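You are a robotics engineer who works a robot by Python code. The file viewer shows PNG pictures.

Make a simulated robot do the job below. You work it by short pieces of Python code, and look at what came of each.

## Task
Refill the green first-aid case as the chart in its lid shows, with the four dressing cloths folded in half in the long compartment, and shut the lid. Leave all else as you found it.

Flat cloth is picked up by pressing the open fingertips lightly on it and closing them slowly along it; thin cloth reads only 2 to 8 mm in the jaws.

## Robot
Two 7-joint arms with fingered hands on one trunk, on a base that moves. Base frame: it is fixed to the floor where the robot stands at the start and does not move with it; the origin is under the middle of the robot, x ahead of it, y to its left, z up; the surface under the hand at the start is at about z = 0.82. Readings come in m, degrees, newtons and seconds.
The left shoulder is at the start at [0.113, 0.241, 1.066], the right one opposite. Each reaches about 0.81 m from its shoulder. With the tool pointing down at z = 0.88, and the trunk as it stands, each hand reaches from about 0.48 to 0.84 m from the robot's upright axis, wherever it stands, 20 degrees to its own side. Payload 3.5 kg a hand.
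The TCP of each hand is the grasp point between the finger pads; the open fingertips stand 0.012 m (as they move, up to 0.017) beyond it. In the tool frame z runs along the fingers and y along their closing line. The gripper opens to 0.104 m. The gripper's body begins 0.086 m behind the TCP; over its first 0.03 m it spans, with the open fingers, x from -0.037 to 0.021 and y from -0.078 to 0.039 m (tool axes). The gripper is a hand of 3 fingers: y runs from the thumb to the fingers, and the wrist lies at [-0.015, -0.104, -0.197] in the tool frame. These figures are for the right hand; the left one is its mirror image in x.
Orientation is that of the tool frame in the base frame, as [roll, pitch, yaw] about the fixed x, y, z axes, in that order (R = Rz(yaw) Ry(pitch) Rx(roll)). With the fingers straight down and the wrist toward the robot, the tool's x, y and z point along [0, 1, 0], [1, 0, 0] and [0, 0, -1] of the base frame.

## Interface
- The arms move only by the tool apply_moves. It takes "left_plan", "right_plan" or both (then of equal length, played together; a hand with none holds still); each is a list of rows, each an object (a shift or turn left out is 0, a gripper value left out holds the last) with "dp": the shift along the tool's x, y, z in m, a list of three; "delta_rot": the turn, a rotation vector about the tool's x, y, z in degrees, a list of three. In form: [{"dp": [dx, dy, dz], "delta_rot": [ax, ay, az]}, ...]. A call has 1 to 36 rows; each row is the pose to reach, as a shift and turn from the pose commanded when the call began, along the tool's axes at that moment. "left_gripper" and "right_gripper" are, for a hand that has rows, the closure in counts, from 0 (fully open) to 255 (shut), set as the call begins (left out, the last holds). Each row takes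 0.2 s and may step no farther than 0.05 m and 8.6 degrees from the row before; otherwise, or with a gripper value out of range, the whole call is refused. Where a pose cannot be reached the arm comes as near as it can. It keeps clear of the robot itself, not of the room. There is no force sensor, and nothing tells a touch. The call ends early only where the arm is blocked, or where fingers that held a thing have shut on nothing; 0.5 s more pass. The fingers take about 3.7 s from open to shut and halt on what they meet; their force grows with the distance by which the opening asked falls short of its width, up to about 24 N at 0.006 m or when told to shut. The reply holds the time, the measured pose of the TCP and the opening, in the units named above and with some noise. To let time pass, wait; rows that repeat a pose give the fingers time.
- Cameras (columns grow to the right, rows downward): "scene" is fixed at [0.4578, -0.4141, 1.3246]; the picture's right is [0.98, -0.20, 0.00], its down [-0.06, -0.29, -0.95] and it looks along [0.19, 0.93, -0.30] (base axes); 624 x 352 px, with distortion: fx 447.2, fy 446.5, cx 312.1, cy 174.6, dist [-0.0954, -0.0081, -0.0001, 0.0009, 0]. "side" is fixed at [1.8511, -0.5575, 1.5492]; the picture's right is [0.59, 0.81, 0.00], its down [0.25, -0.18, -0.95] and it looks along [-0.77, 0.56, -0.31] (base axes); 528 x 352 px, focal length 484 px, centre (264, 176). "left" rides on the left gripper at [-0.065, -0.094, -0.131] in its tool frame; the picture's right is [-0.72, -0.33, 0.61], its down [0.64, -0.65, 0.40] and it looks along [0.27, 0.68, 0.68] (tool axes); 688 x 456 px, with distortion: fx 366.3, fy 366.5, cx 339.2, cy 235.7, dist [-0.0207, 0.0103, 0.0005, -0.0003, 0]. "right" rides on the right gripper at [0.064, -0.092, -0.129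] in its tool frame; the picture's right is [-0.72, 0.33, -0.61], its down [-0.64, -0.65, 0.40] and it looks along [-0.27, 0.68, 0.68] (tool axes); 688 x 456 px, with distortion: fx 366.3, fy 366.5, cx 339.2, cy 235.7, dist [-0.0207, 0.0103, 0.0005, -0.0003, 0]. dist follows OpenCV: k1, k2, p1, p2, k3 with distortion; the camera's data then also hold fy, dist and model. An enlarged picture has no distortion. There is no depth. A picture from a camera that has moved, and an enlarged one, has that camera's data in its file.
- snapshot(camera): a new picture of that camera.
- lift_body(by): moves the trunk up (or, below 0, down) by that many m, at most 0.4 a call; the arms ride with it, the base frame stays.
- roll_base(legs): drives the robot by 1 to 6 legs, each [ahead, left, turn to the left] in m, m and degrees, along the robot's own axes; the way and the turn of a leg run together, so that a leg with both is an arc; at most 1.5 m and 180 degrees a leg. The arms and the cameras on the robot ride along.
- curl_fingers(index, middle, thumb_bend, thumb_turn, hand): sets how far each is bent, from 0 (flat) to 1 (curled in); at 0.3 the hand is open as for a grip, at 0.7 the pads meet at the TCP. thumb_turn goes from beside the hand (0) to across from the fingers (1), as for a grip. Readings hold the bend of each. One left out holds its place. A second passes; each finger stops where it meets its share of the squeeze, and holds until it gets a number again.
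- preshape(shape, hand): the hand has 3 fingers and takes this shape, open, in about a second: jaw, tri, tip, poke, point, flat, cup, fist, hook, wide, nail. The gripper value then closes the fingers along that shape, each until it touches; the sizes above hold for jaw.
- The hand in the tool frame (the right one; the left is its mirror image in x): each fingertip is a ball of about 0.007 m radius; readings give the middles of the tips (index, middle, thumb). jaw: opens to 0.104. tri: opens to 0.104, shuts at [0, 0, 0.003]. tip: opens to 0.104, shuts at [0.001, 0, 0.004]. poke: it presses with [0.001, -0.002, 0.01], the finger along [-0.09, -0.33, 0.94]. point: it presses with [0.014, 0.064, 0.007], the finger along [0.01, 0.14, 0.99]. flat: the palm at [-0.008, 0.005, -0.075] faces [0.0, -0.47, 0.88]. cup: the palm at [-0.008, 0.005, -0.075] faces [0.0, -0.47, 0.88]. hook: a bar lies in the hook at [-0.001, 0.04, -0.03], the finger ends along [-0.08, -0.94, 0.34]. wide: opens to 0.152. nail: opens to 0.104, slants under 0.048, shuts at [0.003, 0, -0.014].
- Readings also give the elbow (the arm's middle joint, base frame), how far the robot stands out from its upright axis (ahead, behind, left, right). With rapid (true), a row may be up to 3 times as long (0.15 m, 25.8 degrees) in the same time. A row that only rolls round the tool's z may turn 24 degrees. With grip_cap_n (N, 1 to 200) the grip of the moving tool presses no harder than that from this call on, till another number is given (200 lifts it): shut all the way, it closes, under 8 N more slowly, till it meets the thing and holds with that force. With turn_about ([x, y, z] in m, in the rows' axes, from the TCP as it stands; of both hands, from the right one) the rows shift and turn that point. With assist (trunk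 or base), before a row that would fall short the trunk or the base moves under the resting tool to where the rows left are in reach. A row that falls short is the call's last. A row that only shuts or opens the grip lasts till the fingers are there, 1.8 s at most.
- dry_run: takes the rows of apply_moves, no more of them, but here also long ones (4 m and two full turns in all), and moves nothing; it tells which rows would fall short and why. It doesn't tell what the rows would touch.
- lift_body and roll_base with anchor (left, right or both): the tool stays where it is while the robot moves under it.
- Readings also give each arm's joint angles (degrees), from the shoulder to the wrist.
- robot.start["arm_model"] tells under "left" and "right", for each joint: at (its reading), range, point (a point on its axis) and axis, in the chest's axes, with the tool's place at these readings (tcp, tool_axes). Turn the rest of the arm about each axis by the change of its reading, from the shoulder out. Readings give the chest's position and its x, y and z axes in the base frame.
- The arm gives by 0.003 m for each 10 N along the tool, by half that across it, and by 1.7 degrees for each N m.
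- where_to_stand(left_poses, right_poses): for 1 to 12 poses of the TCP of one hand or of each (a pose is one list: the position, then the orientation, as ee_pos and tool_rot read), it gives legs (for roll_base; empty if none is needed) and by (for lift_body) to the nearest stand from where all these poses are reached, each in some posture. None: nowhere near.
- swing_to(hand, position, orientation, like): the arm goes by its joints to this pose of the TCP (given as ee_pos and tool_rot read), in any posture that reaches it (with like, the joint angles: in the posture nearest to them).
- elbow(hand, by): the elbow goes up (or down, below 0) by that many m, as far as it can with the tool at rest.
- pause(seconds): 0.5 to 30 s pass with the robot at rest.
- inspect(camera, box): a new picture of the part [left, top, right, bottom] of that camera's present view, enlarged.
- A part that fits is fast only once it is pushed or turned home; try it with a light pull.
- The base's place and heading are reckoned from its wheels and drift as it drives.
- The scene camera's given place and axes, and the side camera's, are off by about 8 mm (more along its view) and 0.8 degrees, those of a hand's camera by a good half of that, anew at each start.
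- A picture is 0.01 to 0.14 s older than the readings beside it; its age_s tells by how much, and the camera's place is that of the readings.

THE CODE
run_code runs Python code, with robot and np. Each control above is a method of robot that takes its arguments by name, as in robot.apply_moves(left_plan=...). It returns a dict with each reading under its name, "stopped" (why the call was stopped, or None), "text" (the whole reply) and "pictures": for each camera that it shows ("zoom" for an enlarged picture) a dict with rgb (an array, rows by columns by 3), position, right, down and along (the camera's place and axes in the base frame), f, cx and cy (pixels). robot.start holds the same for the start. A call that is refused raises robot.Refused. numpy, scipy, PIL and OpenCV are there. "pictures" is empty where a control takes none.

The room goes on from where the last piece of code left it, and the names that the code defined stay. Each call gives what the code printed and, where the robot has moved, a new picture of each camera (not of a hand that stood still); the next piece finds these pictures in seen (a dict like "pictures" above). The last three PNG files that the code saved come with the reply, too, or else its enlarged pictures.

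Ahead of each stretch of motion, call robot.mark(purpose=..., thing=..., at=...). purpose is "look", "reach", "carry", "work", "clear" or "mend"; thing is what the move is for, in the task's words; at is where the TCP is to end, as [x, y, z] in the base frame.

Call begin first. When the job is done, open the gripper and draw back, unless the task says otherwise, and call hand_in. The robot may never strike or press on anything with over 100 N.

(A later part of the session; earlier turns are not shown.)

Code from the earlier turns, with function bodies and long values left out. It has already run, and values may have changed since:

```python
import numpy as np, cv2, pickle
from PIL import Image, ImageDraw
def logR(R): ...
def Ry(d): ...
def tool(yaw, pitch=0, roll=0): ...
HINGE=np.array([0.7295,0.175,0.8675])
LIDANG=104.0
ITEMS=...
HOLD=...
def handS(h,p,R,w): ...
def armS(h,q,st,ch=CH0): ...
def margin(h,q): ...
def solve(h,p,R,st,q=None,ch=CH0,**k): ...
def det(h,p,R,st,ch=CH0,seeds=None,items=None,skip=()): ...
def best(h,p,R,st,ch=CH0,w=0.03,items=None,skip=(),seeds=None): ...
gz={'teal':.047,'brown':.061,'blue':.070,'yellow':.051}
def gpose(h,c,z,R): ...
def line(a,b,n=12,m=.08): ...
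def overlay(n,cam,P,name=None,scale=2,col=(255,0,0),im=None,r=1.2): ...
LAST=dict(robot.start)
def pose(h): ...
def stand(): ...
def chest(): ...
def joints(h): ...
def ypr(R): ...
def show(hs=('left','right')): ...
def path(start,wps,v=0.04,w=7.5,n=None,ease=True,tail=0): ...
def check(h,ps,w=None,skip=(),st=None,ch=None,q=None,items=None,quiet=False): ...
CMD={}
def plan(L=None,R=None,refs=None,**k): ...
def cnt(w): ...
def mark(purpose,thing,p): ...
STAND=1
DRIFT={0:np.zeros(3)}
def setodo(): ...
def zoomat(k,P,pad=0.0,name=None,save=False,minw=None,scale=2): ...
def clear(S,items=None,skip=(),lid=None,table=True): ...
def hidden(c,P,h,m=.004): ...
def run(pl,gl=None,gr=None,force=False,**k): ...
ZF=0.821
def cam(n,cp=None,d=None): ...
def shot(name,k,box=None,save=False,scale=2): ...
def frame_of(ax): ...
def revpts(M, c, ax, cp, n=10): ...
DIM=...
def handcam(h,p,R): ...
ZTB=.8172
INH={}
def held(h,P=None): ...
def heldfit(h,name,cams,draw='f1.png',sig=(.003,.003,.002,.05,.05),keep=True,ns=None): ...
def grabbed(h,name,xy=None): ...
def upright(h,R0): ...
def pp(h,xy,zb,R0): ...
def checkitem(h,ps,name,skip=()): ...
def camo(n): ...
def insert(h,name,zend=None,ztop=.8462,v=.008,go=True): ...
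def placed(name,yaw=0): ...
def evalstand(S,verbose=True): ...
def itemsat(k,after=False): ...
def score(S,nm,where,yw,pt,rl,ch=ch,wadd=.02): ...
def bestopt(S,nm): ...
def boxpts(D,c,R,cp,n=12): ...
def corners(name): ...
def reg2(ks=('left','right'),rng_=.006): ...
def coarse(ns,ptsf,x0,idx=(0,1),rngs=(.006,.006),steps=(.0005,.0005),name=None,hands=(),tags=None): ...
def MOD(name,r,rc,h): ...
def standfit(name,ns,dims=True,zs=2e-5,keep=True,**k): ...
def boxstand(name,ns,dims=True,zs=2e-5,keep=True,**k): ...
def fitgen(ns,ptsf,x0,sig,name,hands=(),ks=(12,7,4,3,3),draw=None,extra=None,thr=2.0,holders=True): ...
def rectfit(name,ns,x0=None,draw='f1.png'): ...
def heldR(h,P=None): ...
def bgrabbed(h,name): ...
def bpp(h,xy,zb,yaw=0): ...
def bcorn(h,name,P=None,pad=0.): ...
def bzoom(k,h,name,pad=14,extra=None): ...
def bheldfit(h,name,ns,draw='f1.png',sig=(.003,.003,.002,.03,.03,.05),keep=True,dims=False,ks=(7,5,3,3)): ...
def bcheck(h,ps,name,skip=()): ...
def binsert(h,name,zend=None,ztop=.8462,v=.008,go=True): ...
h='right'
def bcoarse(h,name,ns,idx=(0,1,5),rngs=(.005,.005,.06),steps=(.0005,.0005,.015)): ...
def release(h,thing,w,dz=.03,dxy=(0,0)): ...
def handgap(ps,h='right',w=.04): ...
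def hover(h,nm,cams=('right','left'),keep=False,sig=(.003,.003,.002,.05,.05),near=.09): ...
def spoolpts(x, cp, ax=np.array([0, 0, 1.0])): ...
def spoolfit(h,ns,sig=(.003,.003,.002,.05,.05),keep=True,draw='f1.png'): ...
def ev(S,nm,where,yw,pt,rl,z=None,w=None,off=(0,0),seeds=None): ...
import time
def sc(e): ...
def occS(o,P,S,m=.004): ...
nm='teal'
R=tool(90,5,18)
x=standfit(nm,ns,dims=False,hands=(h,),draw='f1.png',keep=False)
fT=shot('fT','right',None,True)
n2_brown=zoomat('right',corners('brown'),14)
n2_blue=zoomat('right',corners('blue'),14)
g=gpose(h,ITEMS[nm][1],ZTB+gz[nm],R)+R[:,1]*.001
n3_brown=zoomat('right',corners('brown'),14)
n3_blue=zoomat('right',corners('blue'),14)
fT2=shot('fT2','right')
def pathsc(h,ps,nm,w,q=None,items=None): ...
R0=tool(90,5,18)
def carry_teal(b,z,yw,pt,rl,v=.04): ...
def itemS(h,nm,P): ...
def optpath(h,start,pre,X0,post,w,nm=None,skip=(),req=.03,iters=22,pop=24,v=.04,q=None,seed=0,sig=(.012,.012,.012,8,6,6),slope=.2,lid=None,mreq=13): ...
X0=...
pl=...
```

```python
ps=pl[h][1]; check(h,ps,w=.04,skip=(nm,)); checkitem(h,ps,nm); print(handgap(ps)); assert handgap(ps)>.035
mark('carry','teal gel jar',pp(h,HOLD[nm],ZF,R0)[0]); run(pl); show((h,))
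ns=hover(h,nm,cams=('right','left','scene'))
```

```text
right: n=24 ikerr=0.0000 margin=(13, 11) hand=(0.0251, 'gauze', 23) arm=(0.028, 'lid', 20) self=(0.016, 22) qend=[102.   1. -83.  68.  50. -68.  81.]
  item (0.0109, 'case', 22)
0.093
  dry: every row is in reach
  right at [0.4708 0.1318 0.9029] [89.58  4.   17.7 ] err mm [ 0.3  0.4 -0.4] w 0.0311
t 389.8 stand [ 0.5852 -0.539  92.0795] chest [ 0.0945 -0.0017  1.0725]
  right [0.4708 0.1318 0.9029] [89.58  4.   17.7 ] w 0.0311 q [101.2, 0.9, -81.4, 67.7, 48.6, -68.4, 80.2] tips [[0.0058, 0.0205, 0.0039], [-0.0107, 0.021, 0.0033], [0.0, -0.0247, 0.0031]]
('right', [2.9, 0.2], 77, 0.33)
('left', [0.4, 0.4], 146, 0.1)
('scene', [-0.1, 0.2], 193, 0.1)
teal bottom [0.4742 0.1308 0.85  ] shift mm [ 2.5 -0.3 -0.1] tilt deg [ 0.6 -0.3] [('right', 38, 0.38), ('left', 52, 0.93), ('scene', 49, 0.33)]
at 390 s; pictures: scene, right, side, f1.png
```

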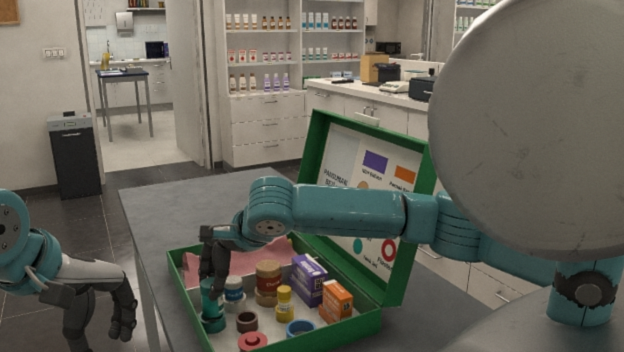

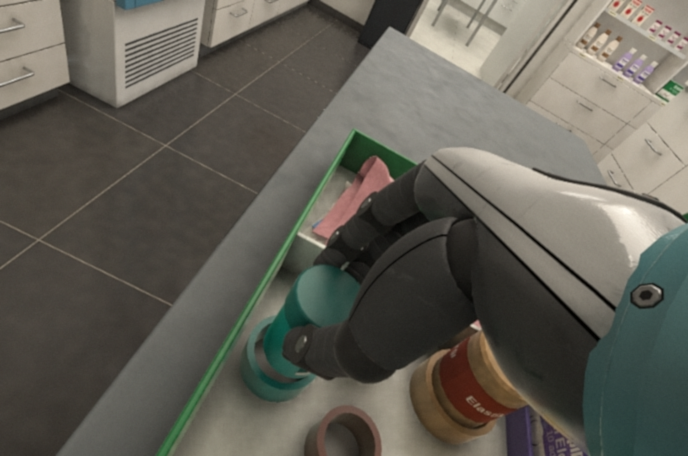

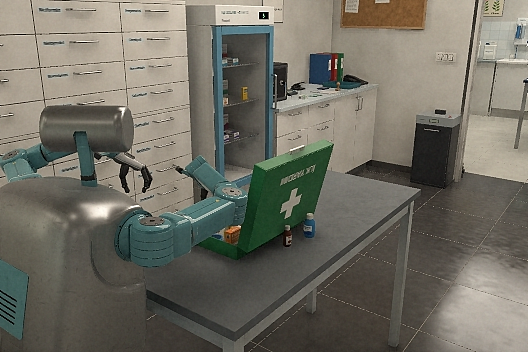

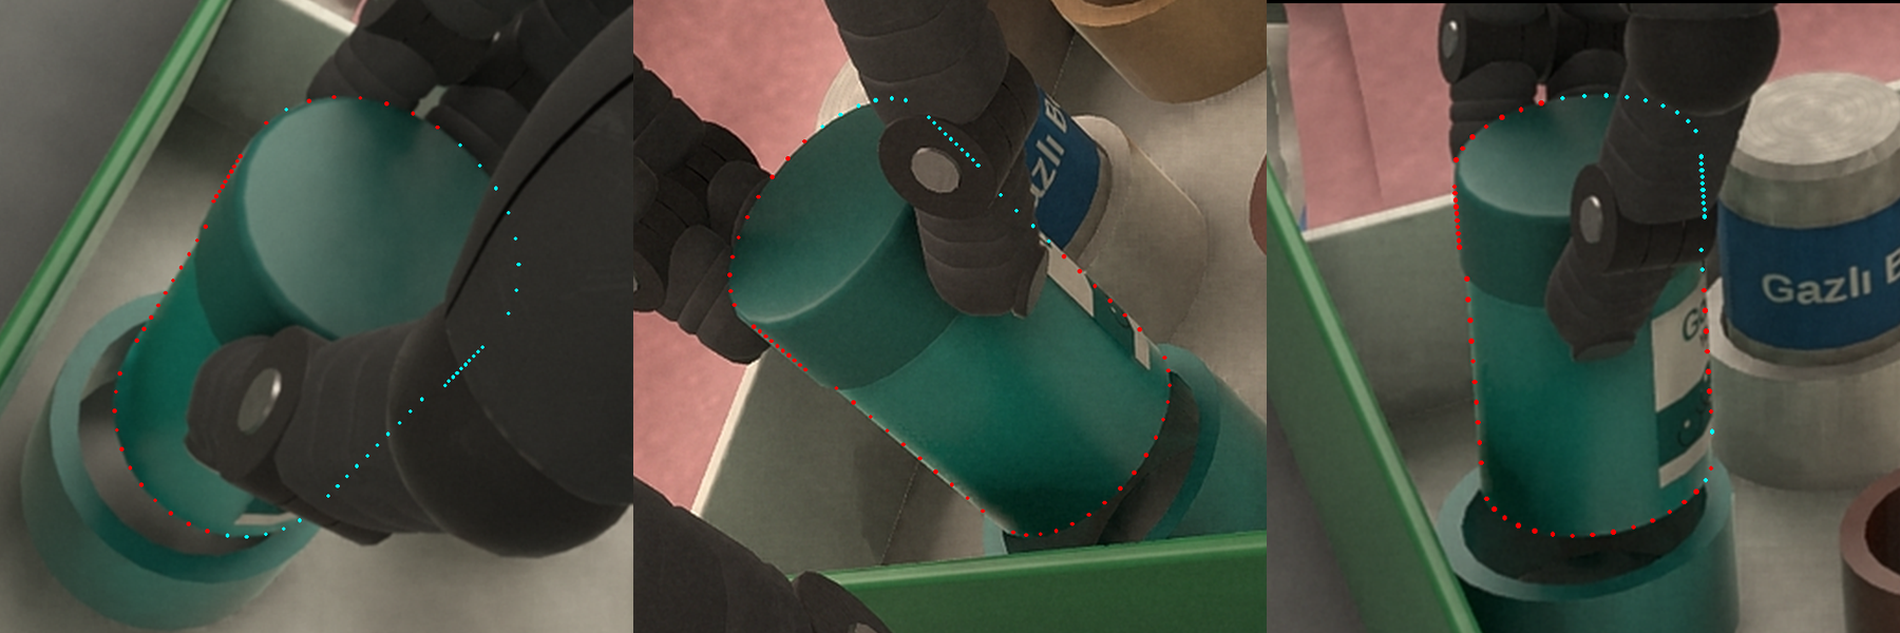

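```python
heldfit(h,nm,None,ns=ns,keep=True,draw=None)
insert(h,nm,zend=ZF+.0003,ztop=.847); show((h,))
ns=hover(h,nm,cams=('right','left','scene'),sig=(.003,.003,.002,.01,.01))
```

```text
teal bottom [0.4742 0.1308 0.85  ] shift mm [ 2.5 -0.3 -0.1] tilt deg [ 0.6 -0.3] [('right', 38, 0.38), ('left', 52, 0.93), ('scene', 49, 0.33)]
  right: n=7 ikerr=0.0000 margin=(23, 0) hand=(0.0124, 'case', 6) arm=(0.0316, 'lid', 0) self=(0.015, 1) qend=[ 98.  -0. -83.  66.  46. -67.  81.]
  dry: every row is in reach
  right at [0.4672 0.1323 0.8741] [89.48  3.8  17.3 ] err mm [-0.   0.5 -0.1] w 0.0301
bottom [0.471  0.1311 0.8212]
t 391.7 stand [ 0.5852 -0.539  92.0795] chest [ 0.0943 -0.0016  1.0727]
  right [0.4672 0.1323 0.8741] [89.48  3.8  17.3 ] w 0.0301 q [99.2, 0.0, -84.0, 66.1, 47.2, -65.7, 81.5] tips [[0.0058, 0.0205, 0.0039], [-0.0107, 0.021, 0.0033], [0.0, -0.0247, 0.0031]]
('right', [2.9, 0.2], 53, 0.32)
('left', [0.4, 0.4], 105, 0.1)
('scene', [-0.1, 0.3], 182, 0.1)
teal bottom [0.4714 0.1323 0.8206] shift mm [ 0.4  1.2 -0.6] tilt deg [ 0.1 -0.5] [('right', 23, 0.69), ('left', 23, 0.77), ('scene', 24, 0.64)]
at 392 s; pictures: scene, right, side, f1.png
```

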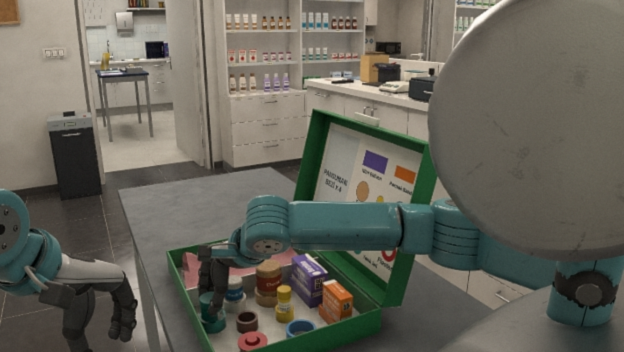

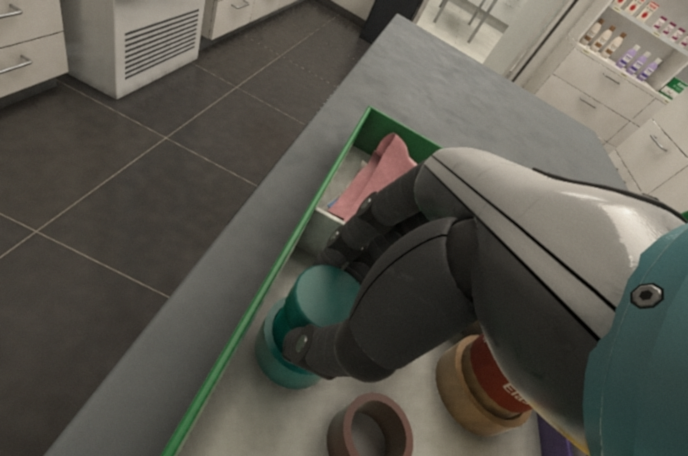

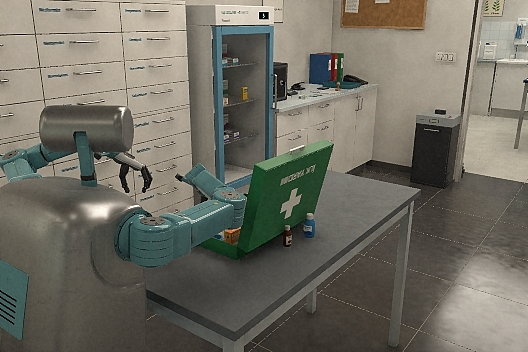

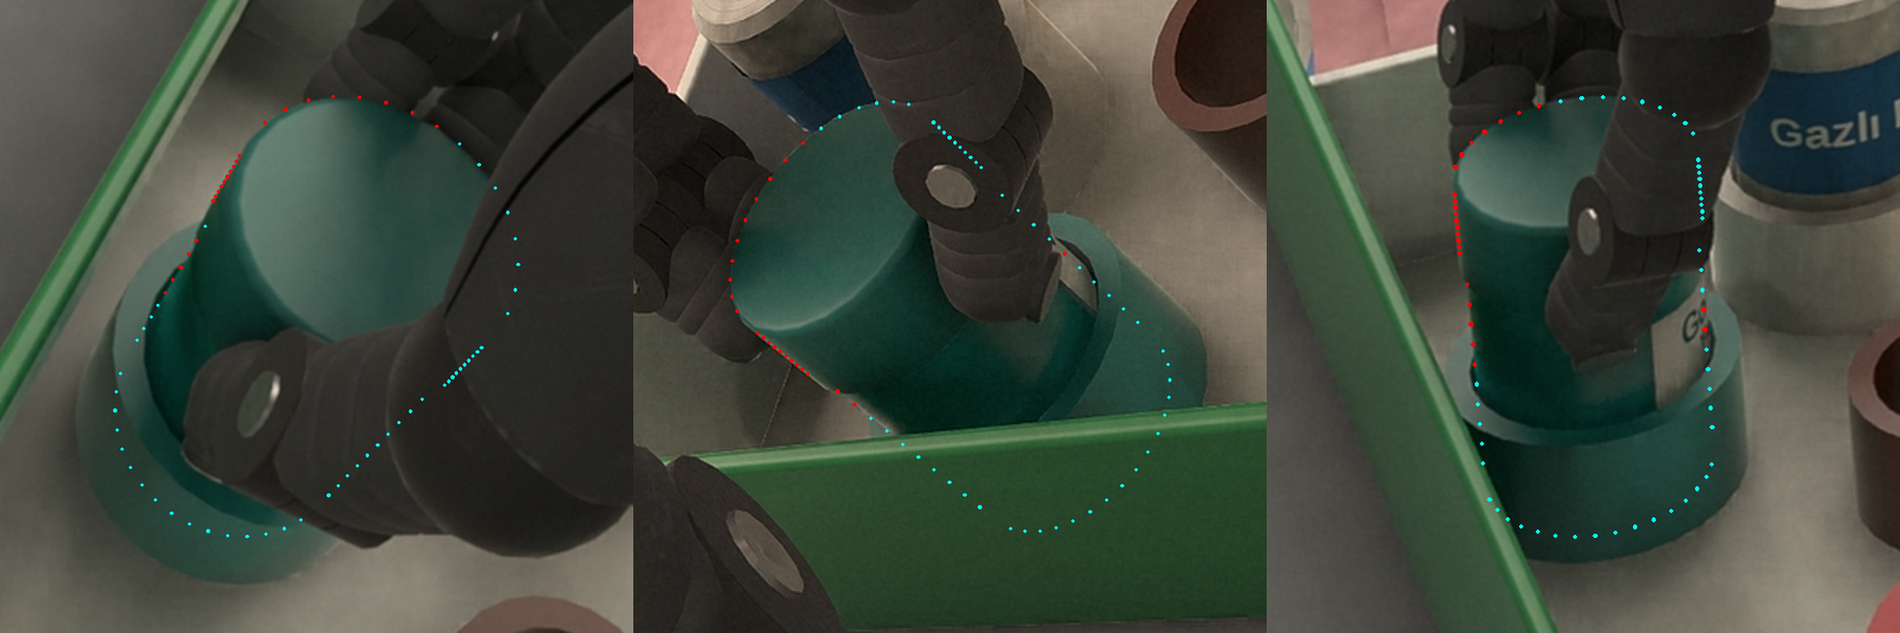

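```python
placed(nm); INH.pop(h)
p_=pose(h)[0]; DRIFT[STAND][:2]+=[.0029,.0002]; setodo(); d_=pose(h)[0]-p_; print(d_)
for k in CMD: CMD[k]=(CMD[k][0]+d_,CMD[k][1])
ITEMS['brown'][1]=(.7905,.1695); ITEMS['blue'][1]=(.808,.281)
xb=standfit('brown',[n_brown,n2_brown,n3_brown],dims=True,draw='f1.png',keep=False)
xl=standfit('blue',[n_blue,n2_blue,n3_blue],dims=True,draw='f2.png',keep=False)
```

```text
[0.0029 0.0002 0.    ]
brown [0.7901 0.1691 0.8172 0.0139 0.0086 0.0717] [('right', 53, 1.93), ('right', 61, 0.95), ('right', 45, 1.0)]
blue [0.8088 0.2772 0.8172 0.0192 0.0117 0.082 ] [('right', 71, 0.9), ('right', 70, 0.76), ('right', 70, 0.66)]
at 392 s; pictures: f1.png, f2.png
```

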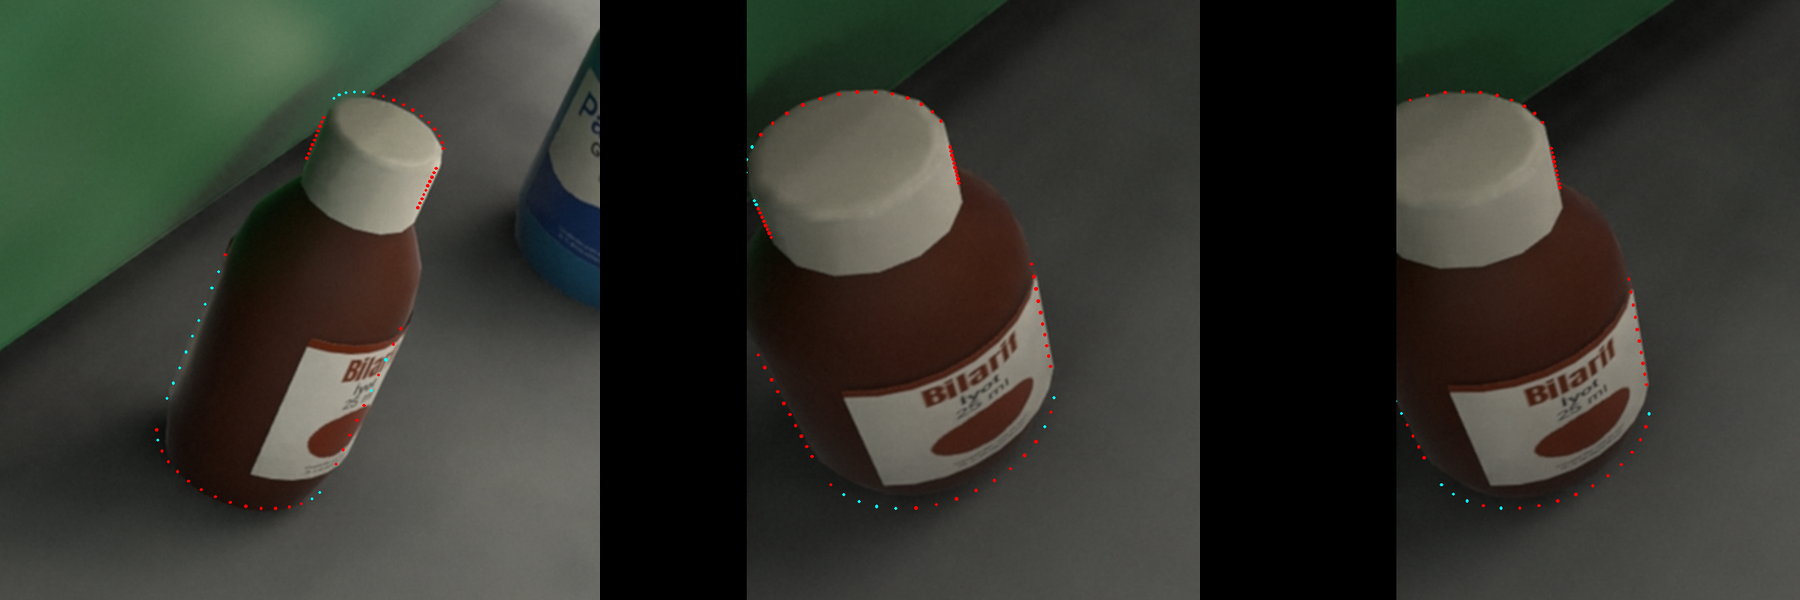

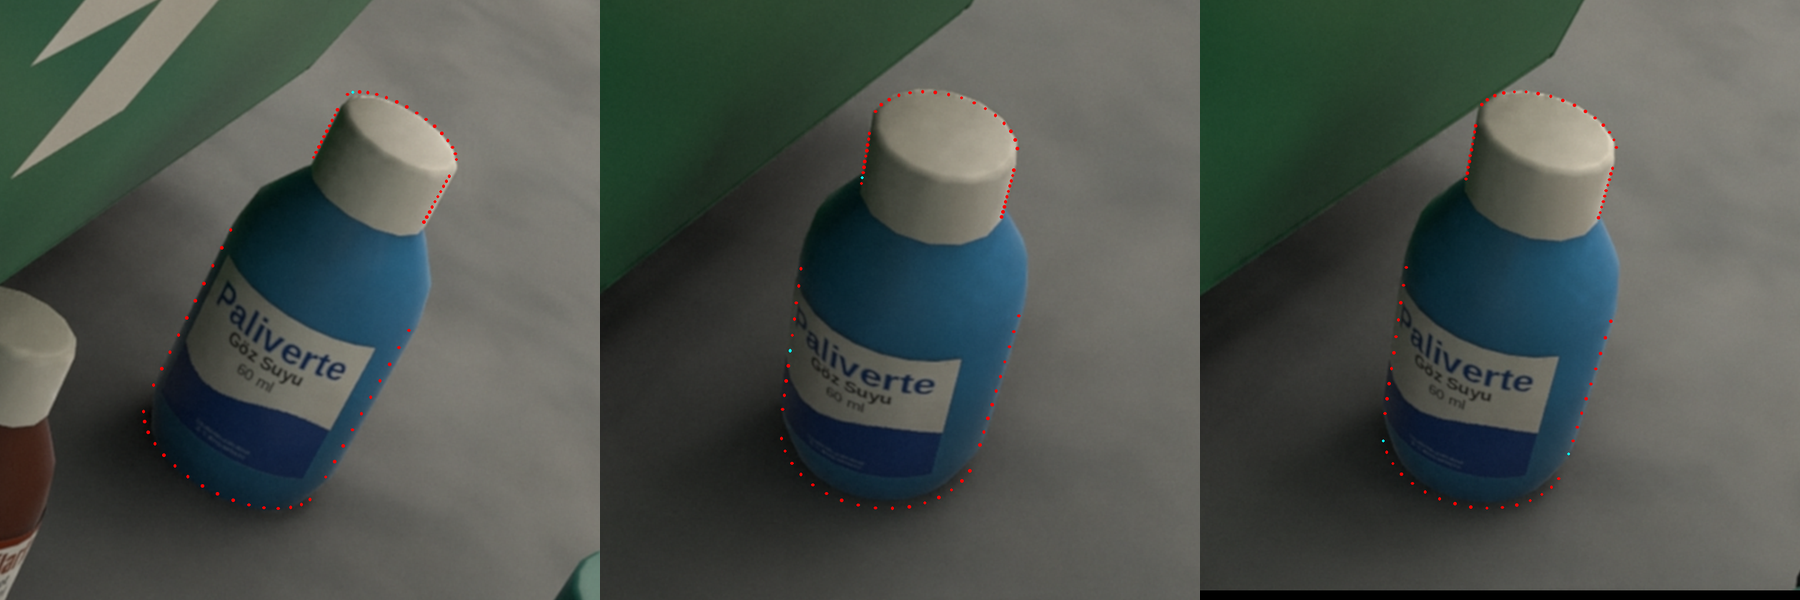

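```python
ITEMS['brown'][1]=(.7903,.1693); ITEMS['blue'][1]=(.8088,.2775); ITEMS['brown'][3]=.071; ITEMS['blue'][3]=.0815
DIM['brown']=[.0142,.0087,.071]; DIM['blue']=[.020,.0117,.0815]
_MOD1=MOD if '_MOD1' not in globals() else _MOD1
def MOD(name,r,rc,h):
    m=_MOD1(name,r,rc,h)
    if name in('brown','blue'): m['bot']=(r-.001,.0035); m['secs'][0]=(r,.009,m['secs'][0][2]+.003)
    return m
def lidpts(x,cp):
    # x: hinge a, hinge z, angle(rad), depth, length, half width, centre b
    Rl=Ry(np.degrees(x[2])); H=np.array([x[0],x[6],x[1]]); D,L,W=x[3:6]; Ls=[]
    for a,b in(([0,-W,D],[0,W,D]),([0,W,D],[-L,W,D]),([0,-W,D],[-L,-W,D])): Ls.append(line(H+Rl@np.array(a),H+Rl@np.array(b),40,.03))
    P=np.vstack([l[0] for l in Ls]); return P,np.vstack([l[1] for l in Ls]),np.array(['s']*len(P))
xl0=np.array([HINGE[0],HINGE[2],np.radians(LIDANG),.044,.285,.191,HINGE[1]]); print(xl0)
ims=[]
for n in(fT,fT2):
    c=cam(n); P=lidpts(xl0,None)[0]; P=P[(P-c['position'])@c['along']>.03]; ims.append(overlay(n,c,P,scale=2).crop((0,0,800,700)))
W=Image.new('RGB',(1600,700)); [W.paste(m,(800*i,0)) for i,m in enumerate(ims)]; W.save('f1.png')
```

```text
[0.7266 0.8668 1.8151 0.044  0.285  0.191  0.176 ]
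at 392 s; pictures: f1.png
```

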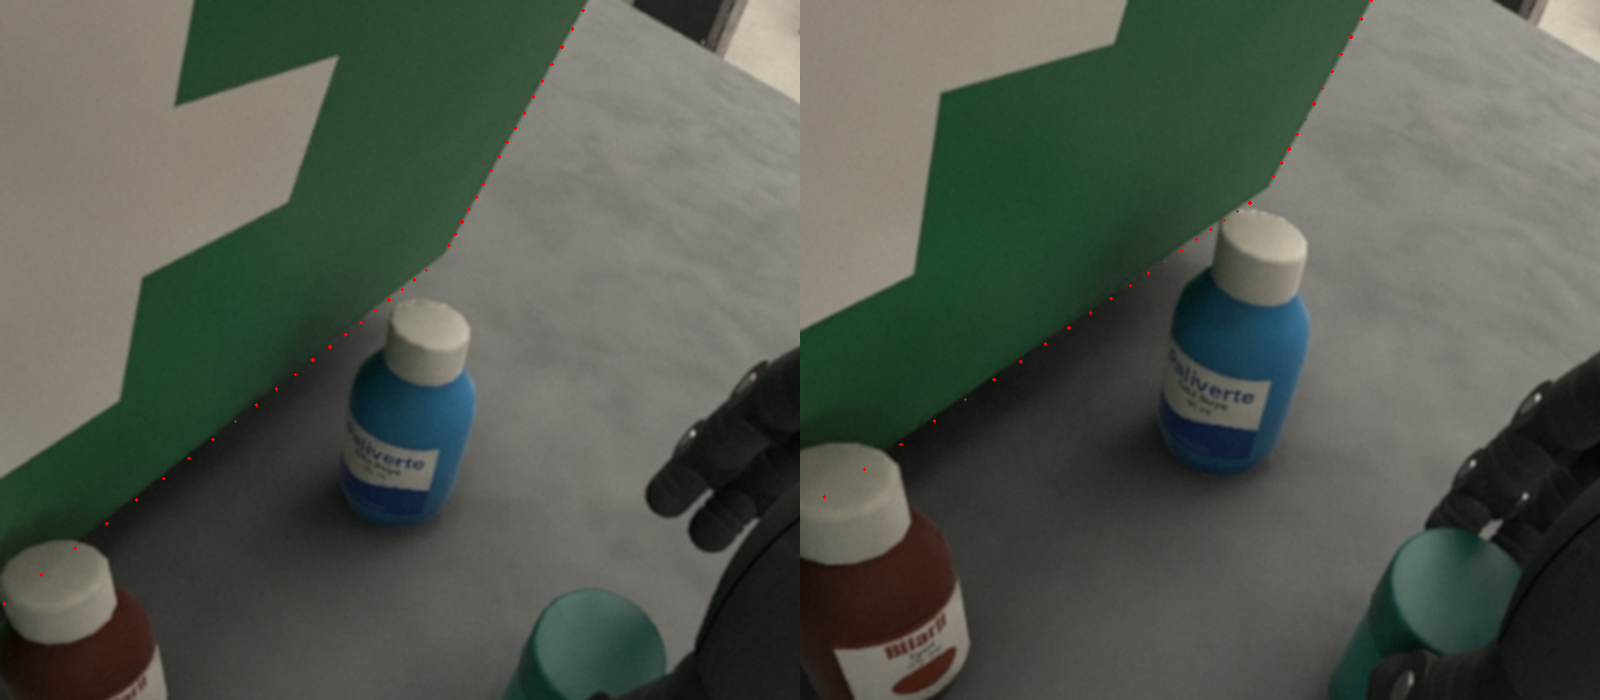

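```python
t0=time.time(); S=stand(); ch=chest(); qs=[np.radians([80,53,-70,82,98,-20,37]),np.radians([78,25,-78,100,10,-60,125])]
res=[]; I=itemsat('brown')
for z in(.034,.037,.040,.043):
  for pt in(0,5,10,15):
    for rl in(40,44,48,52,56):
        c0=max((clear(handS('right',gpose('right',ITEMS['brown'][1],ZTB+z,tool(y,pt,rl)),tool(y,pt,rl),.044),I,('brown',))[0],y) for y in(85,90,95,100,105))
        if c0[0]<.005: continue
        b=None
        for y in(70,75,80,85,90,95,100):
            R=tool(y,pt,rl); p=gpose('right',HOLD['brown'],ZF+z,R); c1=clear(handS('right',p,R,.038),I,('brown',))
            if c1[0]<.004: continue
            s,q,d=best('right',p,R,S,ch,seeds=qs[1:],skip=('brown',),items=I)
            tz=[round(float((p+R@np.array(t))[2]-ZF),3) for t in([.006,.02,.004],[-.011,.02,.004],[0,-.023,.003])]
            r=(round(float(min(s,c1[0]*2000,c0[0]*2000)),1),z,pt,rl,c0,y,c1,float(s),tz); b=r if b is None or r[0]>b[0] else b
        if b: res.append(b)
res.sort(key=lambda r:-r[0]); [print(r) for r in res[:28]]; print(time.time()-t0)
```

```text
(15.0, 0.04, 15, 48, (0.0077, 95), 85, (0.0075, 'yellow'), 17.2, [0.05, 0.038, 0.039])
(14.2, 0.043, 10, 48, (0.0071, 90), 80, (0.0091, 'yellow'), 16.2, [0.052, 0.04, 0.044])
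(14.0, 0.043, 15, 48, (0.007, 95), 80, (0.0076, 'yellow'), 21.9, [0.053, 0.041, 0.042])
(13.2, 0.04, 10, 48, (0.0078, 90), 80, (0.0066, 'yellow'), 16.2, [0.049, 0.037, 0.041])
(13.2, 0.043, 5, 48, (0.0066, 90), 75, (0.0079, 'yellow'), 15.1, [0.051, 0.039, 0.045])
(13.1, 0.034, 15, 48, (0.0091, 95), 90, (0.0068, 'yellow'), 13.1, [0.044, 0.032, 0.033])
(12.9, 0.037, 15, 48, (0.0084, 95), 90, (0.0087, 'yellow'), 12.9, [0.047, 0.035, 0.036])
(12.8, 0.037, 10, 44, (0.0064, 95), 80, (0.0083, 'yellow'), 16.4, [0.046, 0.034, 0.037])
(12.6, 0.043, 0, 48, (0.0076, 85), 70, (0.0063, 'yellow'), 14.1, [0.05, 0.037, 0.046])
(12.4, 0.04, 10, 52, (0.008, 90), 85, (0.0068, 'yellow'), 12.4, [0.049, 0.036, 0.041])
(12.4, 0.043, 15, 52, (0.0078, 95), 90, (0.0075, 'orange'), 12.4, [0.053, 0.04, 0.042])
(12.3, 0.043, 10, 52, (0.0072, 90), 85, (0.0087, 'yellow'), 12.3, [0.052, 0.039, 0.044])
(12.0, 0.034, 10, 44, (0.0071, 95), 80, (0.006, 'yellow'), 16.4, [0.043, 0.031, 0.034])
(12.0, 0.034, 15, 44, (0.006, 100), 85, (0.0068, 'yellow'), 17.2, [0.044, 0.033, 0.033])
(11.7, 0.034, 10, 48, (0.0093, 90), 85, (0.0063, 'yellow'), 11.7, [0.043, 0.031, 0.035])
(11.6, 0.037, 10, 48, (0.0086, 90), 85, (0.0083, 'yellow'), 11.6, [0.046, 0.034, 0.038])
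(11.2, 0.037, 0, 44, (0.0062, 90), 70, (0.0056, 'yellow'), 14.4, [0.044, 0.032, 0.04])
(11.2, 0.04, 10, 44, (0.0056, 95), 75, (0.0081, 'yellow'), 21.1, [0.049, 0.037, 0.04])
(11.1, 0.04, 5, 52, (0.0078, 90), 80, (0.0063, 'yellow'), 11.1, [0.048, 0.035, 0.042])
(11.0, 0.04, 0, 44, (0.0055, 90), 70, (0.0078, 'yellow'), 14.6, [0.047, 0.035, 0.043])
(11.0, 0.04, 5, 48, (0.0073, 90), 75, (0.0055, 'yellow'), 15.1, [0.048, 0.036, 0.042])
(11.0, 0.043, 5, 52, (0.0071, 90), 80, (0.0079, 'yellow'), 11.0, [0.051, 0.038, 0.045])
(10.6, 0.034, 15, 40, (0.0053, 100), 75, (0.0063, 'yellow'), 23.8, [0.044, 0.033, 0.033])
(10.6, 0.037, 15, 44, (0.0053, 100), 80, (0.007, 'yellow'), 22.3, [0.047, 0.036, 0.036])
(10.4, 0.04, 15, 52, (0.0085, 95), 90, (0.0052, 'orange'), 12.2, [0.05, 0.037, 0.039])
(10.3, 0.034, 5, 48, (0.0087, 90), 80, (0.0055, 'yellow'), 10.3, [0.042, 0.03, 0.036])
(10.3, 0.037, 5, 48, (0.008, 90), 80, (0.0077, 'yellow'), 10.3, [0.045, 0.033, 0.039])
(10.2, 0.034, 5, 44, (0.0058, 95), 80, (0.0092, 'yellow'), 10.2, [0.042, 0.03, 0.036])
1.5761744976043701
at 392 s; pictures: none, as the robot has not moved
```

```python
release(h,'teal gel jar',.05,dz=.03,dxy=(-.001,-.002))
nm='brown'; gz[nm]=.037; R=tool(92,10,46); g=gpose(h,ITEMS[nm][1],ZTB+gz[nm],R)+R[:,1]*.0015
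pre=(g+[.036,0,.022],R)
for P in path(pre,[(g,R)],n=6,ease=False): print(clear(handS(h,*P,.047),None,('table',)),clear(handS(h,*P,.047),None,('brown',)))
X0=[[.525,.057,.955,95,8,18],[.654,-.058,.955,106,-10,12],[.775,-.126,.965,108,-12,22],[.875,-.06,.94,103,0,36],[.875,.10,.90,95,8,44]]
pl,Xt=optpath(h,CMD[h],[],X0,[pre],.05,None,iters=20)
```

```text
right: n=3 ikerr=0.0000 margin=(23, 0) hand=(0.003, 'teal', 0) arm=(0.0311, 'lid', 0) self=(0.014, 2) qend=[102.  -0. -82.  67.  49. -69.  80.]
  dry: every row is in reach
  right at [0.4693 0.1302 0.9042] [89.48  3.7  17.2 ] err mm [0.2 0.3 0. ] w 0.0495
(0.0174, 'brown') (0.0327, 'lid')
(0.0136, 'brown') (0.0277, 'lid')
(0.0105, 'brown') (0.0228, 'lid')
(0.0082, 'brown') (0.0179, 'lid')
(0.0071, 'brown') (0.0129, 'lid')
(0.0071, 'brown') (0.008, 'lid')
J 39.2 -> 37.4 t 48
[[  0.519   0.061   0.973  92.      3.     13.   ]
 [  0.637  -0.049   0.999  98.     -8.     14.   ]
 [  0.789  -0.127   1.     97.    -15.     20.   ]
 [  0.88   -0.052   0.941  98.    -10.     28.   ]
 [  0.877   0.101   0.91   96.     12.     45.   ]]
clr [31 31 34 34 40 46 54 63 70 49 34 32 41 44 38 43 57 67 69 70 72 74 75 56 36 23] 
margin [26 29 32 29 27 25 24 23 23 19 16 13 12 13 16 19 24 30 34 37 39 43 48 55 59 64] self 0.019 err 0.0
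at 394 s; pictures: scene, right, side
```

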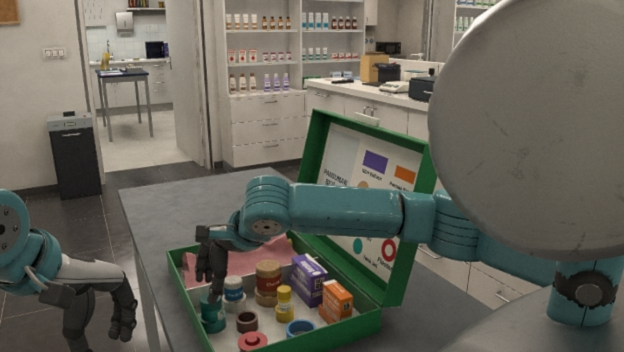

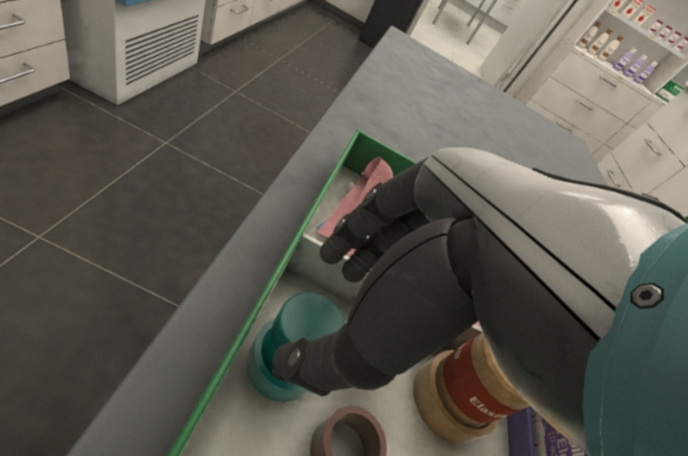

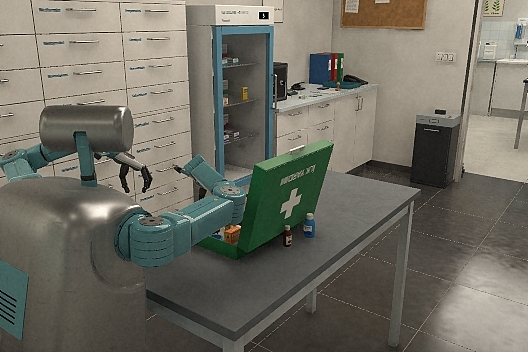

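```python
ps=pl[h][1]; check(h,ps,w=.05); mark('reach','brown iodine bottle',g); run(pl,None,cnt(.046)); show((h,))
ns=[zoomat('right',corners(nm),16)]
x=standfit(nm,ns,dims=False,hands=(h,),draw='f1.png',keep=False)
fT3=shot('fT3','right'); c=cam(fT3); P=lidpts(xl0,None)[0]; P=P[(P-c['position'])@c['along']>.03]; overlay(fT3,c,P,'f2.png')
```

```text
right: n=23 ikerr=0.0000 margin=(12, 10) hand=(0.0226, 'brown', 22) arm=(0.031, 'lid', 0) self=(0.017, 0) qend=[ 82.  56. -70.  80. 100. -30.  29.]
  dry: every row is in reach
  right at [0.8292 0.1706 0.8818] [92.18 10.1  46.2 ] err mm [1.  0.6 0.2] w 0.0462
t 398.7 stand [ 0.5881 -0.5388 92.0795] chest [ 0.095  -0.0016  1.0714]
  right [0.8292 0.1706 0.8818] [92.18 10.1  46.2 ] w 0.0462 q [81.8, 56.2, -68.4, 79.6, 100.0, -30.3, 28.9] tips [[0.0058, 0.0299, 0.0034], [-0.0106, 0.0293, 0.0038], [0.0002, -0.0308, 0.0027]]
brown [0.7882 0.1696 0.8172 0.0142 0.0087 0.071 ] [('right', 56, 0.67)]
at 399 s; pictures: scene, right, side, f1.png, f2.png
```

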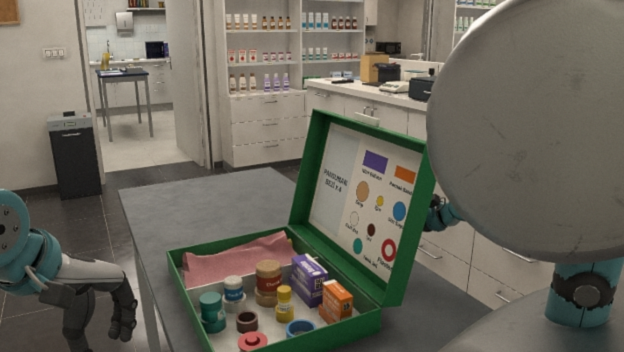

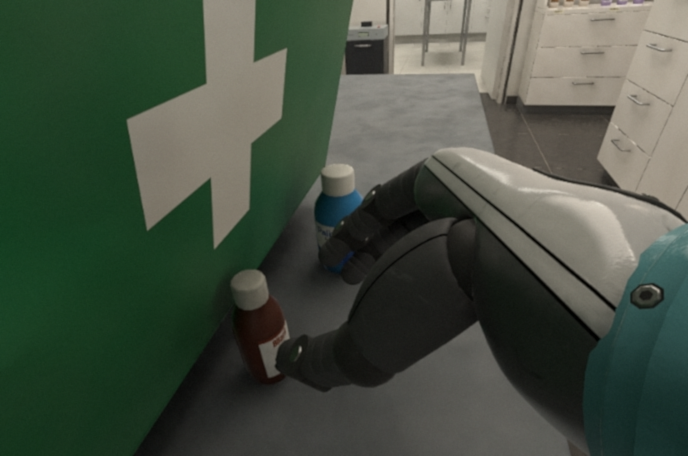

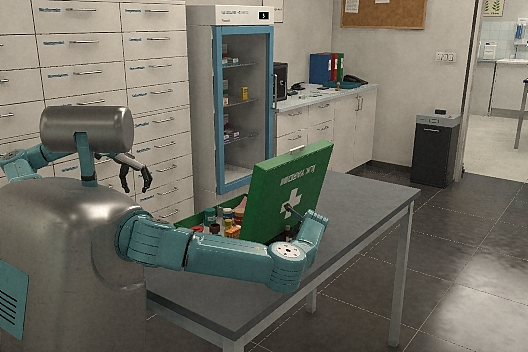

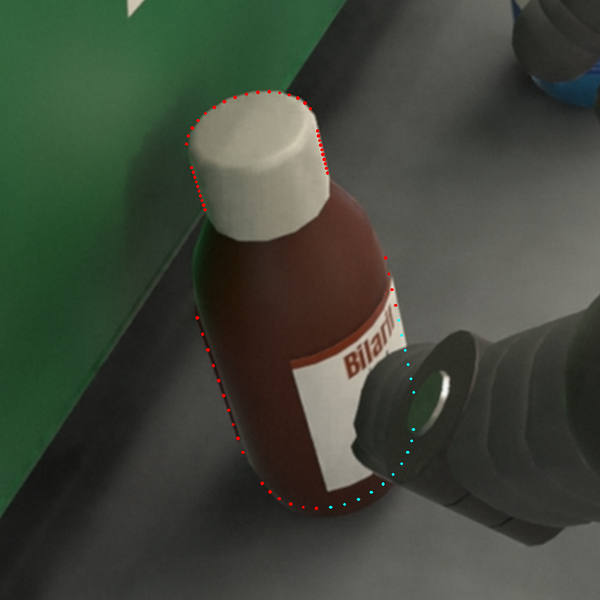

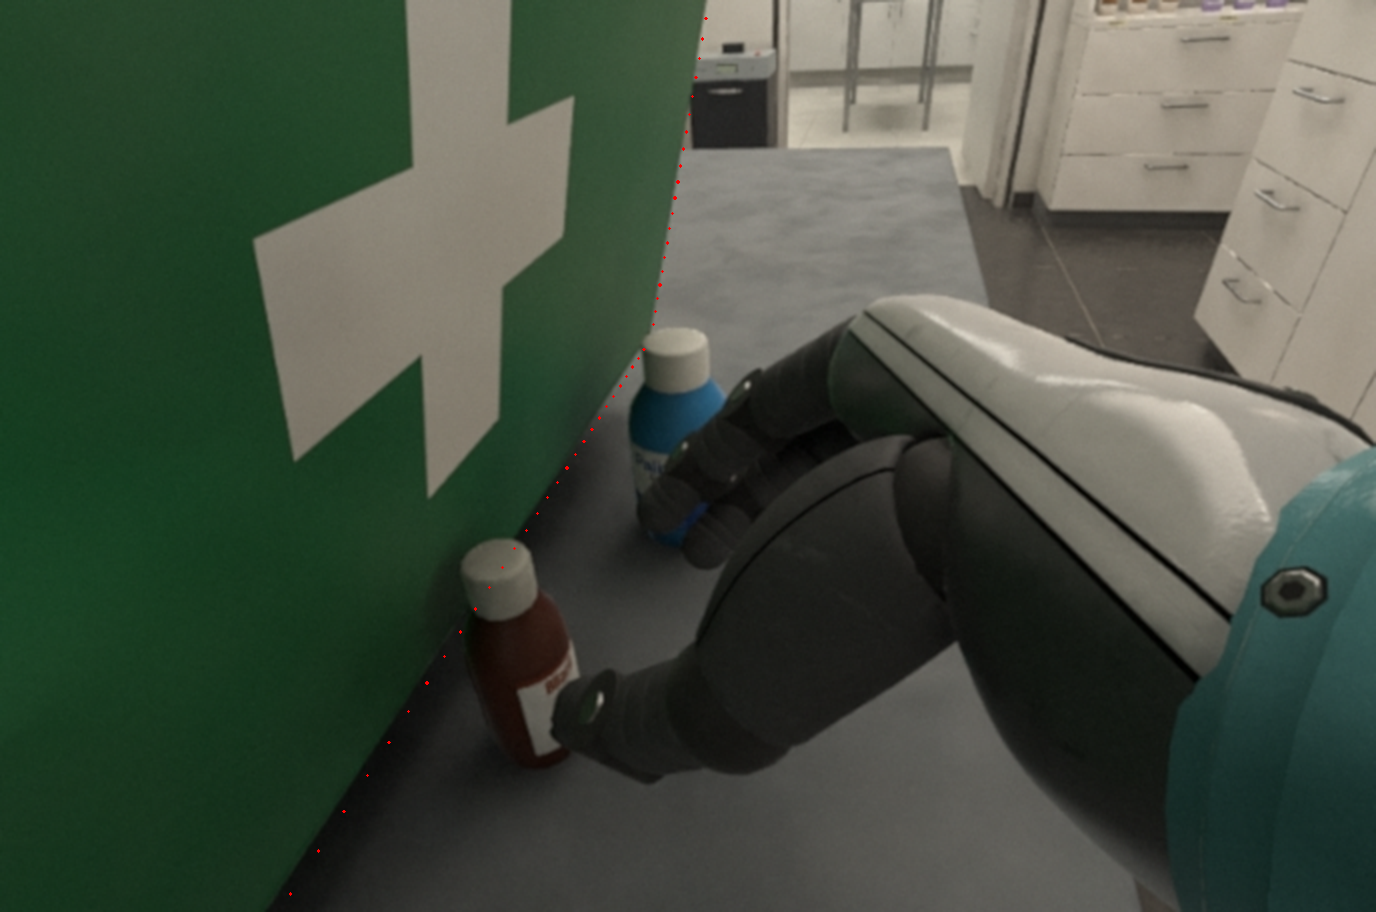

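```python
ITEMS[nm][1]=tuple(x[:2]); g=gpose(h,ITEMS[nm][1],ZTB+gz[nm],R)+R[:,1]*.0012-[.0008,0,0]
pl=plan(R=[(g,R)],refs=CMD,v=.016); check(h,pl[h][1],w=.046,skip=(nm,)); run(pl)
run(plan(R=[(g,R)],refs=CMD,n=1),None,255,grip_cap_n=15); show((h,))
grabbed(h,nm); ns=heldfit(h,nm,['right'],sig=(.003,.003,.001,.05,.05))
```

```text
right: n=5 ikerr=0.0000 margin=(62, 2) hand=(0.0052, 'lid', 4) arm=(0.0874, 'lid', 4) self=(0.093, 4) qend=[ 81.  53. -72.  82.  89. -26.  40.]
  dry: every row is in reach
  right at [0.7897 0.1706 0.86  ] [92.08 10.1  46.1 ] err mm [0.4 0.6 0.4] w 0.0462
  dry: every row is in reach
  right at [0.7896 0.1705 0.8601] [92.08 10.1  46.1 ] err mm [0.3 0.5 0.5] w 0.0219
t 401.8 stand [ 0.5881 -0.5388 92.0795] chest [ 0.0949 -0.0017  1.0714]
  right [0.7896 0.1705 0.8601] [92.08 10.1  46.1 ] w 0.0219 q [81.4, 53.0, -71.9, 82.0, 89.9, -25.8, 39.4] tips [[0.0061, 0.0166, 0.004], [-0.0108, 0.0186, 0.0042], [0.0005, -0.0193, 0.0033]]
brown bottom [0.7855 0.1689 0.8171] shift mm [-2.8 -0.7 -0.1] tilt deg [1.9 3.4] [('right', 18, 0.33)]
at 402 s; pictures: scene, right, side, f1.png
```

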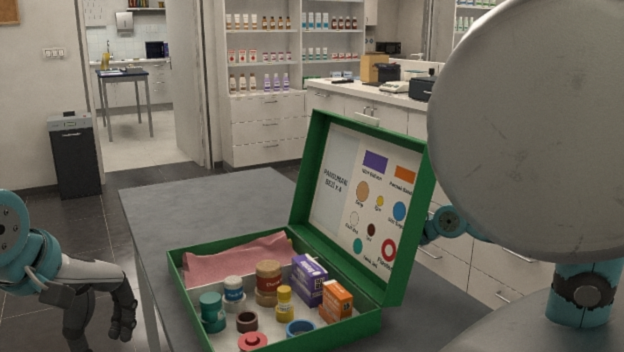

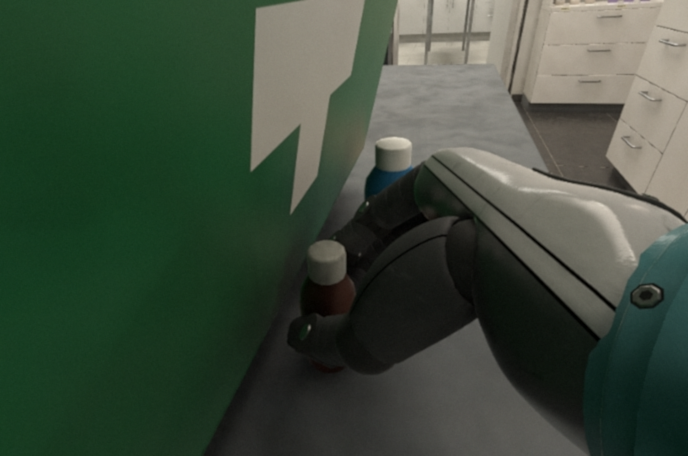

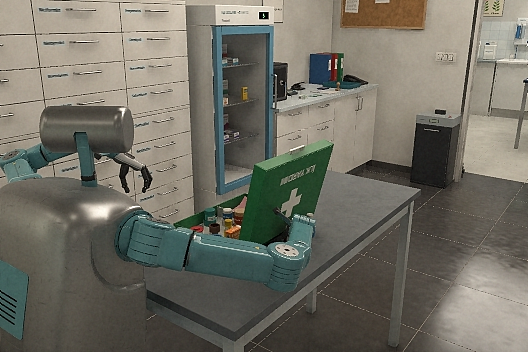

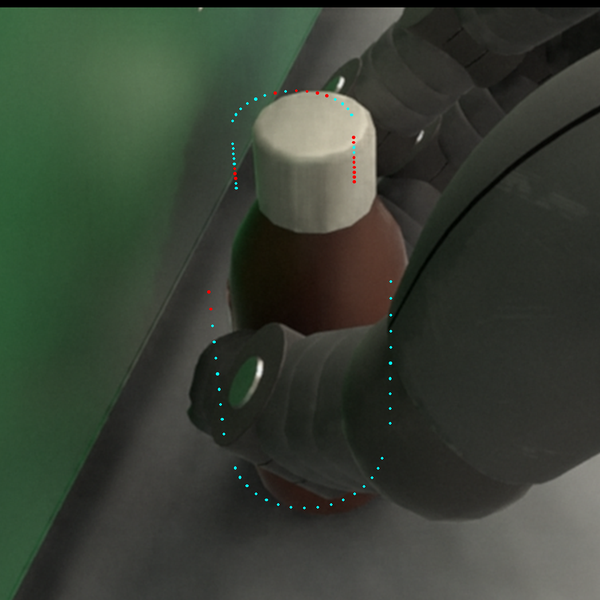

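```python
def heldcoarse(h,nm,ns,idx=(0,1,3,4),rngs=(.005,.004,.09,.09),steps=(.001,.001,.03,.03)):
    c,ax=held(h); f=lambda x,cp:revpts(MOD(nm,*DIM[nm]),x[:3],np.array([x[3],x[4],1.]),cp)
    x=coarse(ns,f,np.r_[c,ax[:2]/ax[2]],idx,rngs,steps,name=nm,hands=(h,)); a=np.r_[x[3:],1.]; a/=np.linalg.norm(a); p,R=pose(h); INH[h]=(R.T@(x[:3]-p),R.T@a); print('coarse',x[:3].round(4),np.degrees(x[3:]).round(1))
grabbed(h,nm,xy=(.7895,.1696)); 
_hid=hidden
def hidden(c,P,h,m=.002): return _hid(c,P,h,m)
heldcoarse(h,nm,ns,(0,1),(.003,.003),(.0005,.0005))
heldfit(h,nm,None,ns=ns,sig=(.003,.003,.0005,.05,.05))
```

```text
coarse [0.7905 0.1726 0.8172] [-0.  0.]
brown bottom [0.7869 0.1736 0.8184] shift mm [-3.6  1.   1.2] tilt deg [ 4.  -2.3] [('right', 38, 0.16)]
at 402 s; pictures: f1.png
```

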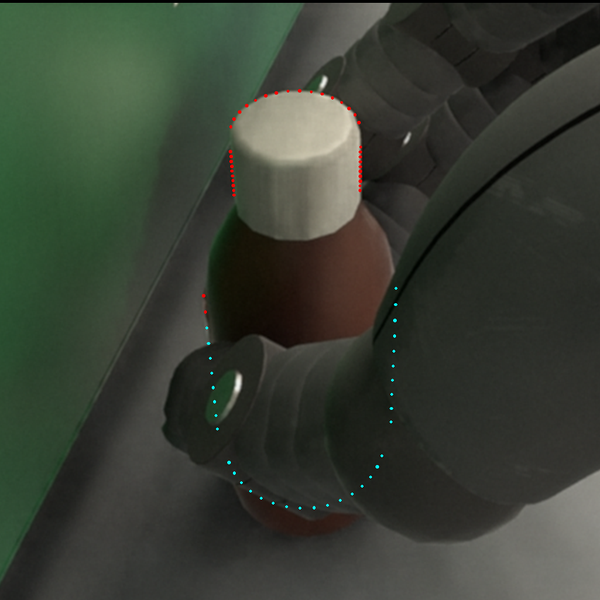

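```python
f=lambda x,cp:revpts(MOD(nm,*DIM[nm]),x[:3],np.array([x[3],x[4],1.]),cp)
def ex(n,P,tg):
    ok=~hidden(camo(n),P,h); i=np.where(tg=='b')[0]; ok[i[5:11]]=True; return ok
x,info,sd=fitgen(ns,f,np.array([.7875,.1688,.8172,.06,.03]),(.003,.003,.0005,.06,.06),nm,ks=(6,4,3,3),extra=ex,draw='f1.png',thr=1.2); print(x[:3].round(4),np.degrees(x[3:]).round(1),info,sd.round(4))
```

```text
[0.7894 0.1678 0.8185] [1.7 2.9] [('right', 44, 0.23)] [0.0002 0.0002 0.0003 0.0034 0.0051]
at 402 s; pictures: f1.png
```

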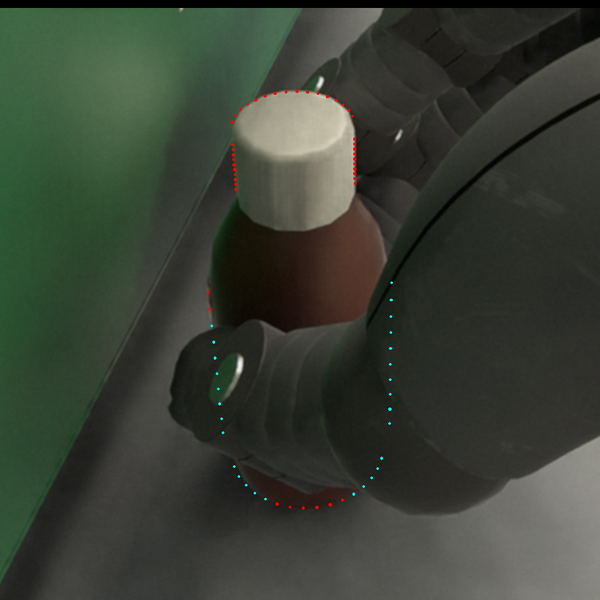

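```python
def setinh(h,x):
    a=np.r_[x[3:5],1.]; a/=np.linalg.norm(a); p,R=pose(h); INH[h]=(R.T@(x[:3]-p),R.T@a)
setinh(h,x); S=stand()
for y in(72,76,80,84,88,92):
    P=pp(h,HOLD[nm],ZF,tool(y,10,46)); print(y,ypr(P[1]),clear(handS(h,*P,.03),None,(nm,)),clear(handS(h,*P,.039),None,(nm,)),det(h,*P,S,ch,seeds=qs[1:],skip=(nm,)))
```

```text
72 [74.85 14.02 44.22] (0.0055, 'yellow') (0.006, 'yellow') [ 80  17 -79 101   8 -74 124] m=40 self=0.044 env=(0.0473, 'lid') d=0.42
76 [78.85 14.02 44.22] (0.0069, 'yellow') (0.0075, 'yellow') [ 80  19 -79 101  10 -69 122] m=42 self=0.048 env=(0.044, 'lid') d=0.41
80 [82.85 14.02 44.22] (0.0089, 'yellow') (0.0097, 'yellow') [ 81  21 -79 101  12 -63 119] m=43 self=0.051 env=(0.0357, 'lid') d=0.41
84 [86.85 14.02 44.22] (0.0115, 'yellow') (0.0116, 'flaster') [ 82  23 -80 100  15 -58 117] m=44 self=0.054 env=(0.0278, 'lid') d=0.42
88 [90.85 14.02 44.22] (0.0121, 'sargi') (0.0106, 'sargi') [ 83  24 -80 100  18 -53 114] m=44 self=0.056 env=(0.0202, 'lid') d=0.42
92 [94.85 14.02 44.22] (0.0095, 'sargi') (0.0081, 'sargi') [ 84  26 -81  98  22 -47 110] m=46 self=0.058 env=(0.013, 'lid') d=0.42
at 402 s; pictures: none, as the robot has not moved
```

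```python
R0=tool(83,10,46)
X0=[[.865,.13,.885,93,9,45],[.875,-.04,.935,98,-4,36],[.785,-.125,.975,102,-12,28],[.645,-.06,.975,98,-4,30],[.545,.05,.95,87,11,42]]
pl,Xt=optpath(h,CMD[h],[(CMD[h][0]+[.024,0,.008],CMD[h][1])],X0,[pp(h,(.525,.096),.882,R0),pp(h,HOLD[nm],.865,R0),pp(h,HOLD[nm],.8505,R0)],.03,nm,iters=22)
```

```text
J 42.4 -> 38.9 t 67
[[  0.844   0.142   0.886  90.      5.     42.   ]
 [  0.867  -0.042   0.953  97.     -0.     27.   ]
 [  0.777  -0.133   1.007  94.    -18.     26.   ]
 [  0.626  -0.053   0.972  95.    -11.     29.   ]
 [  0.543   0.059   0.965  94.     18.     43.   ]]
clr [32 41 40 39 50 54 53 54 48 39 37 46 46 36 32 38 50 52 55 57 59 58 50 39 31 22] 
margin [63 60 52 45 38 32 27 22 19 17 15 14 12 12 13 16 18 22 23 22 22 24 27 34 40 42] self 0.054 err 0.0
at 402 s; pictures: none, as the robot has not moved
```

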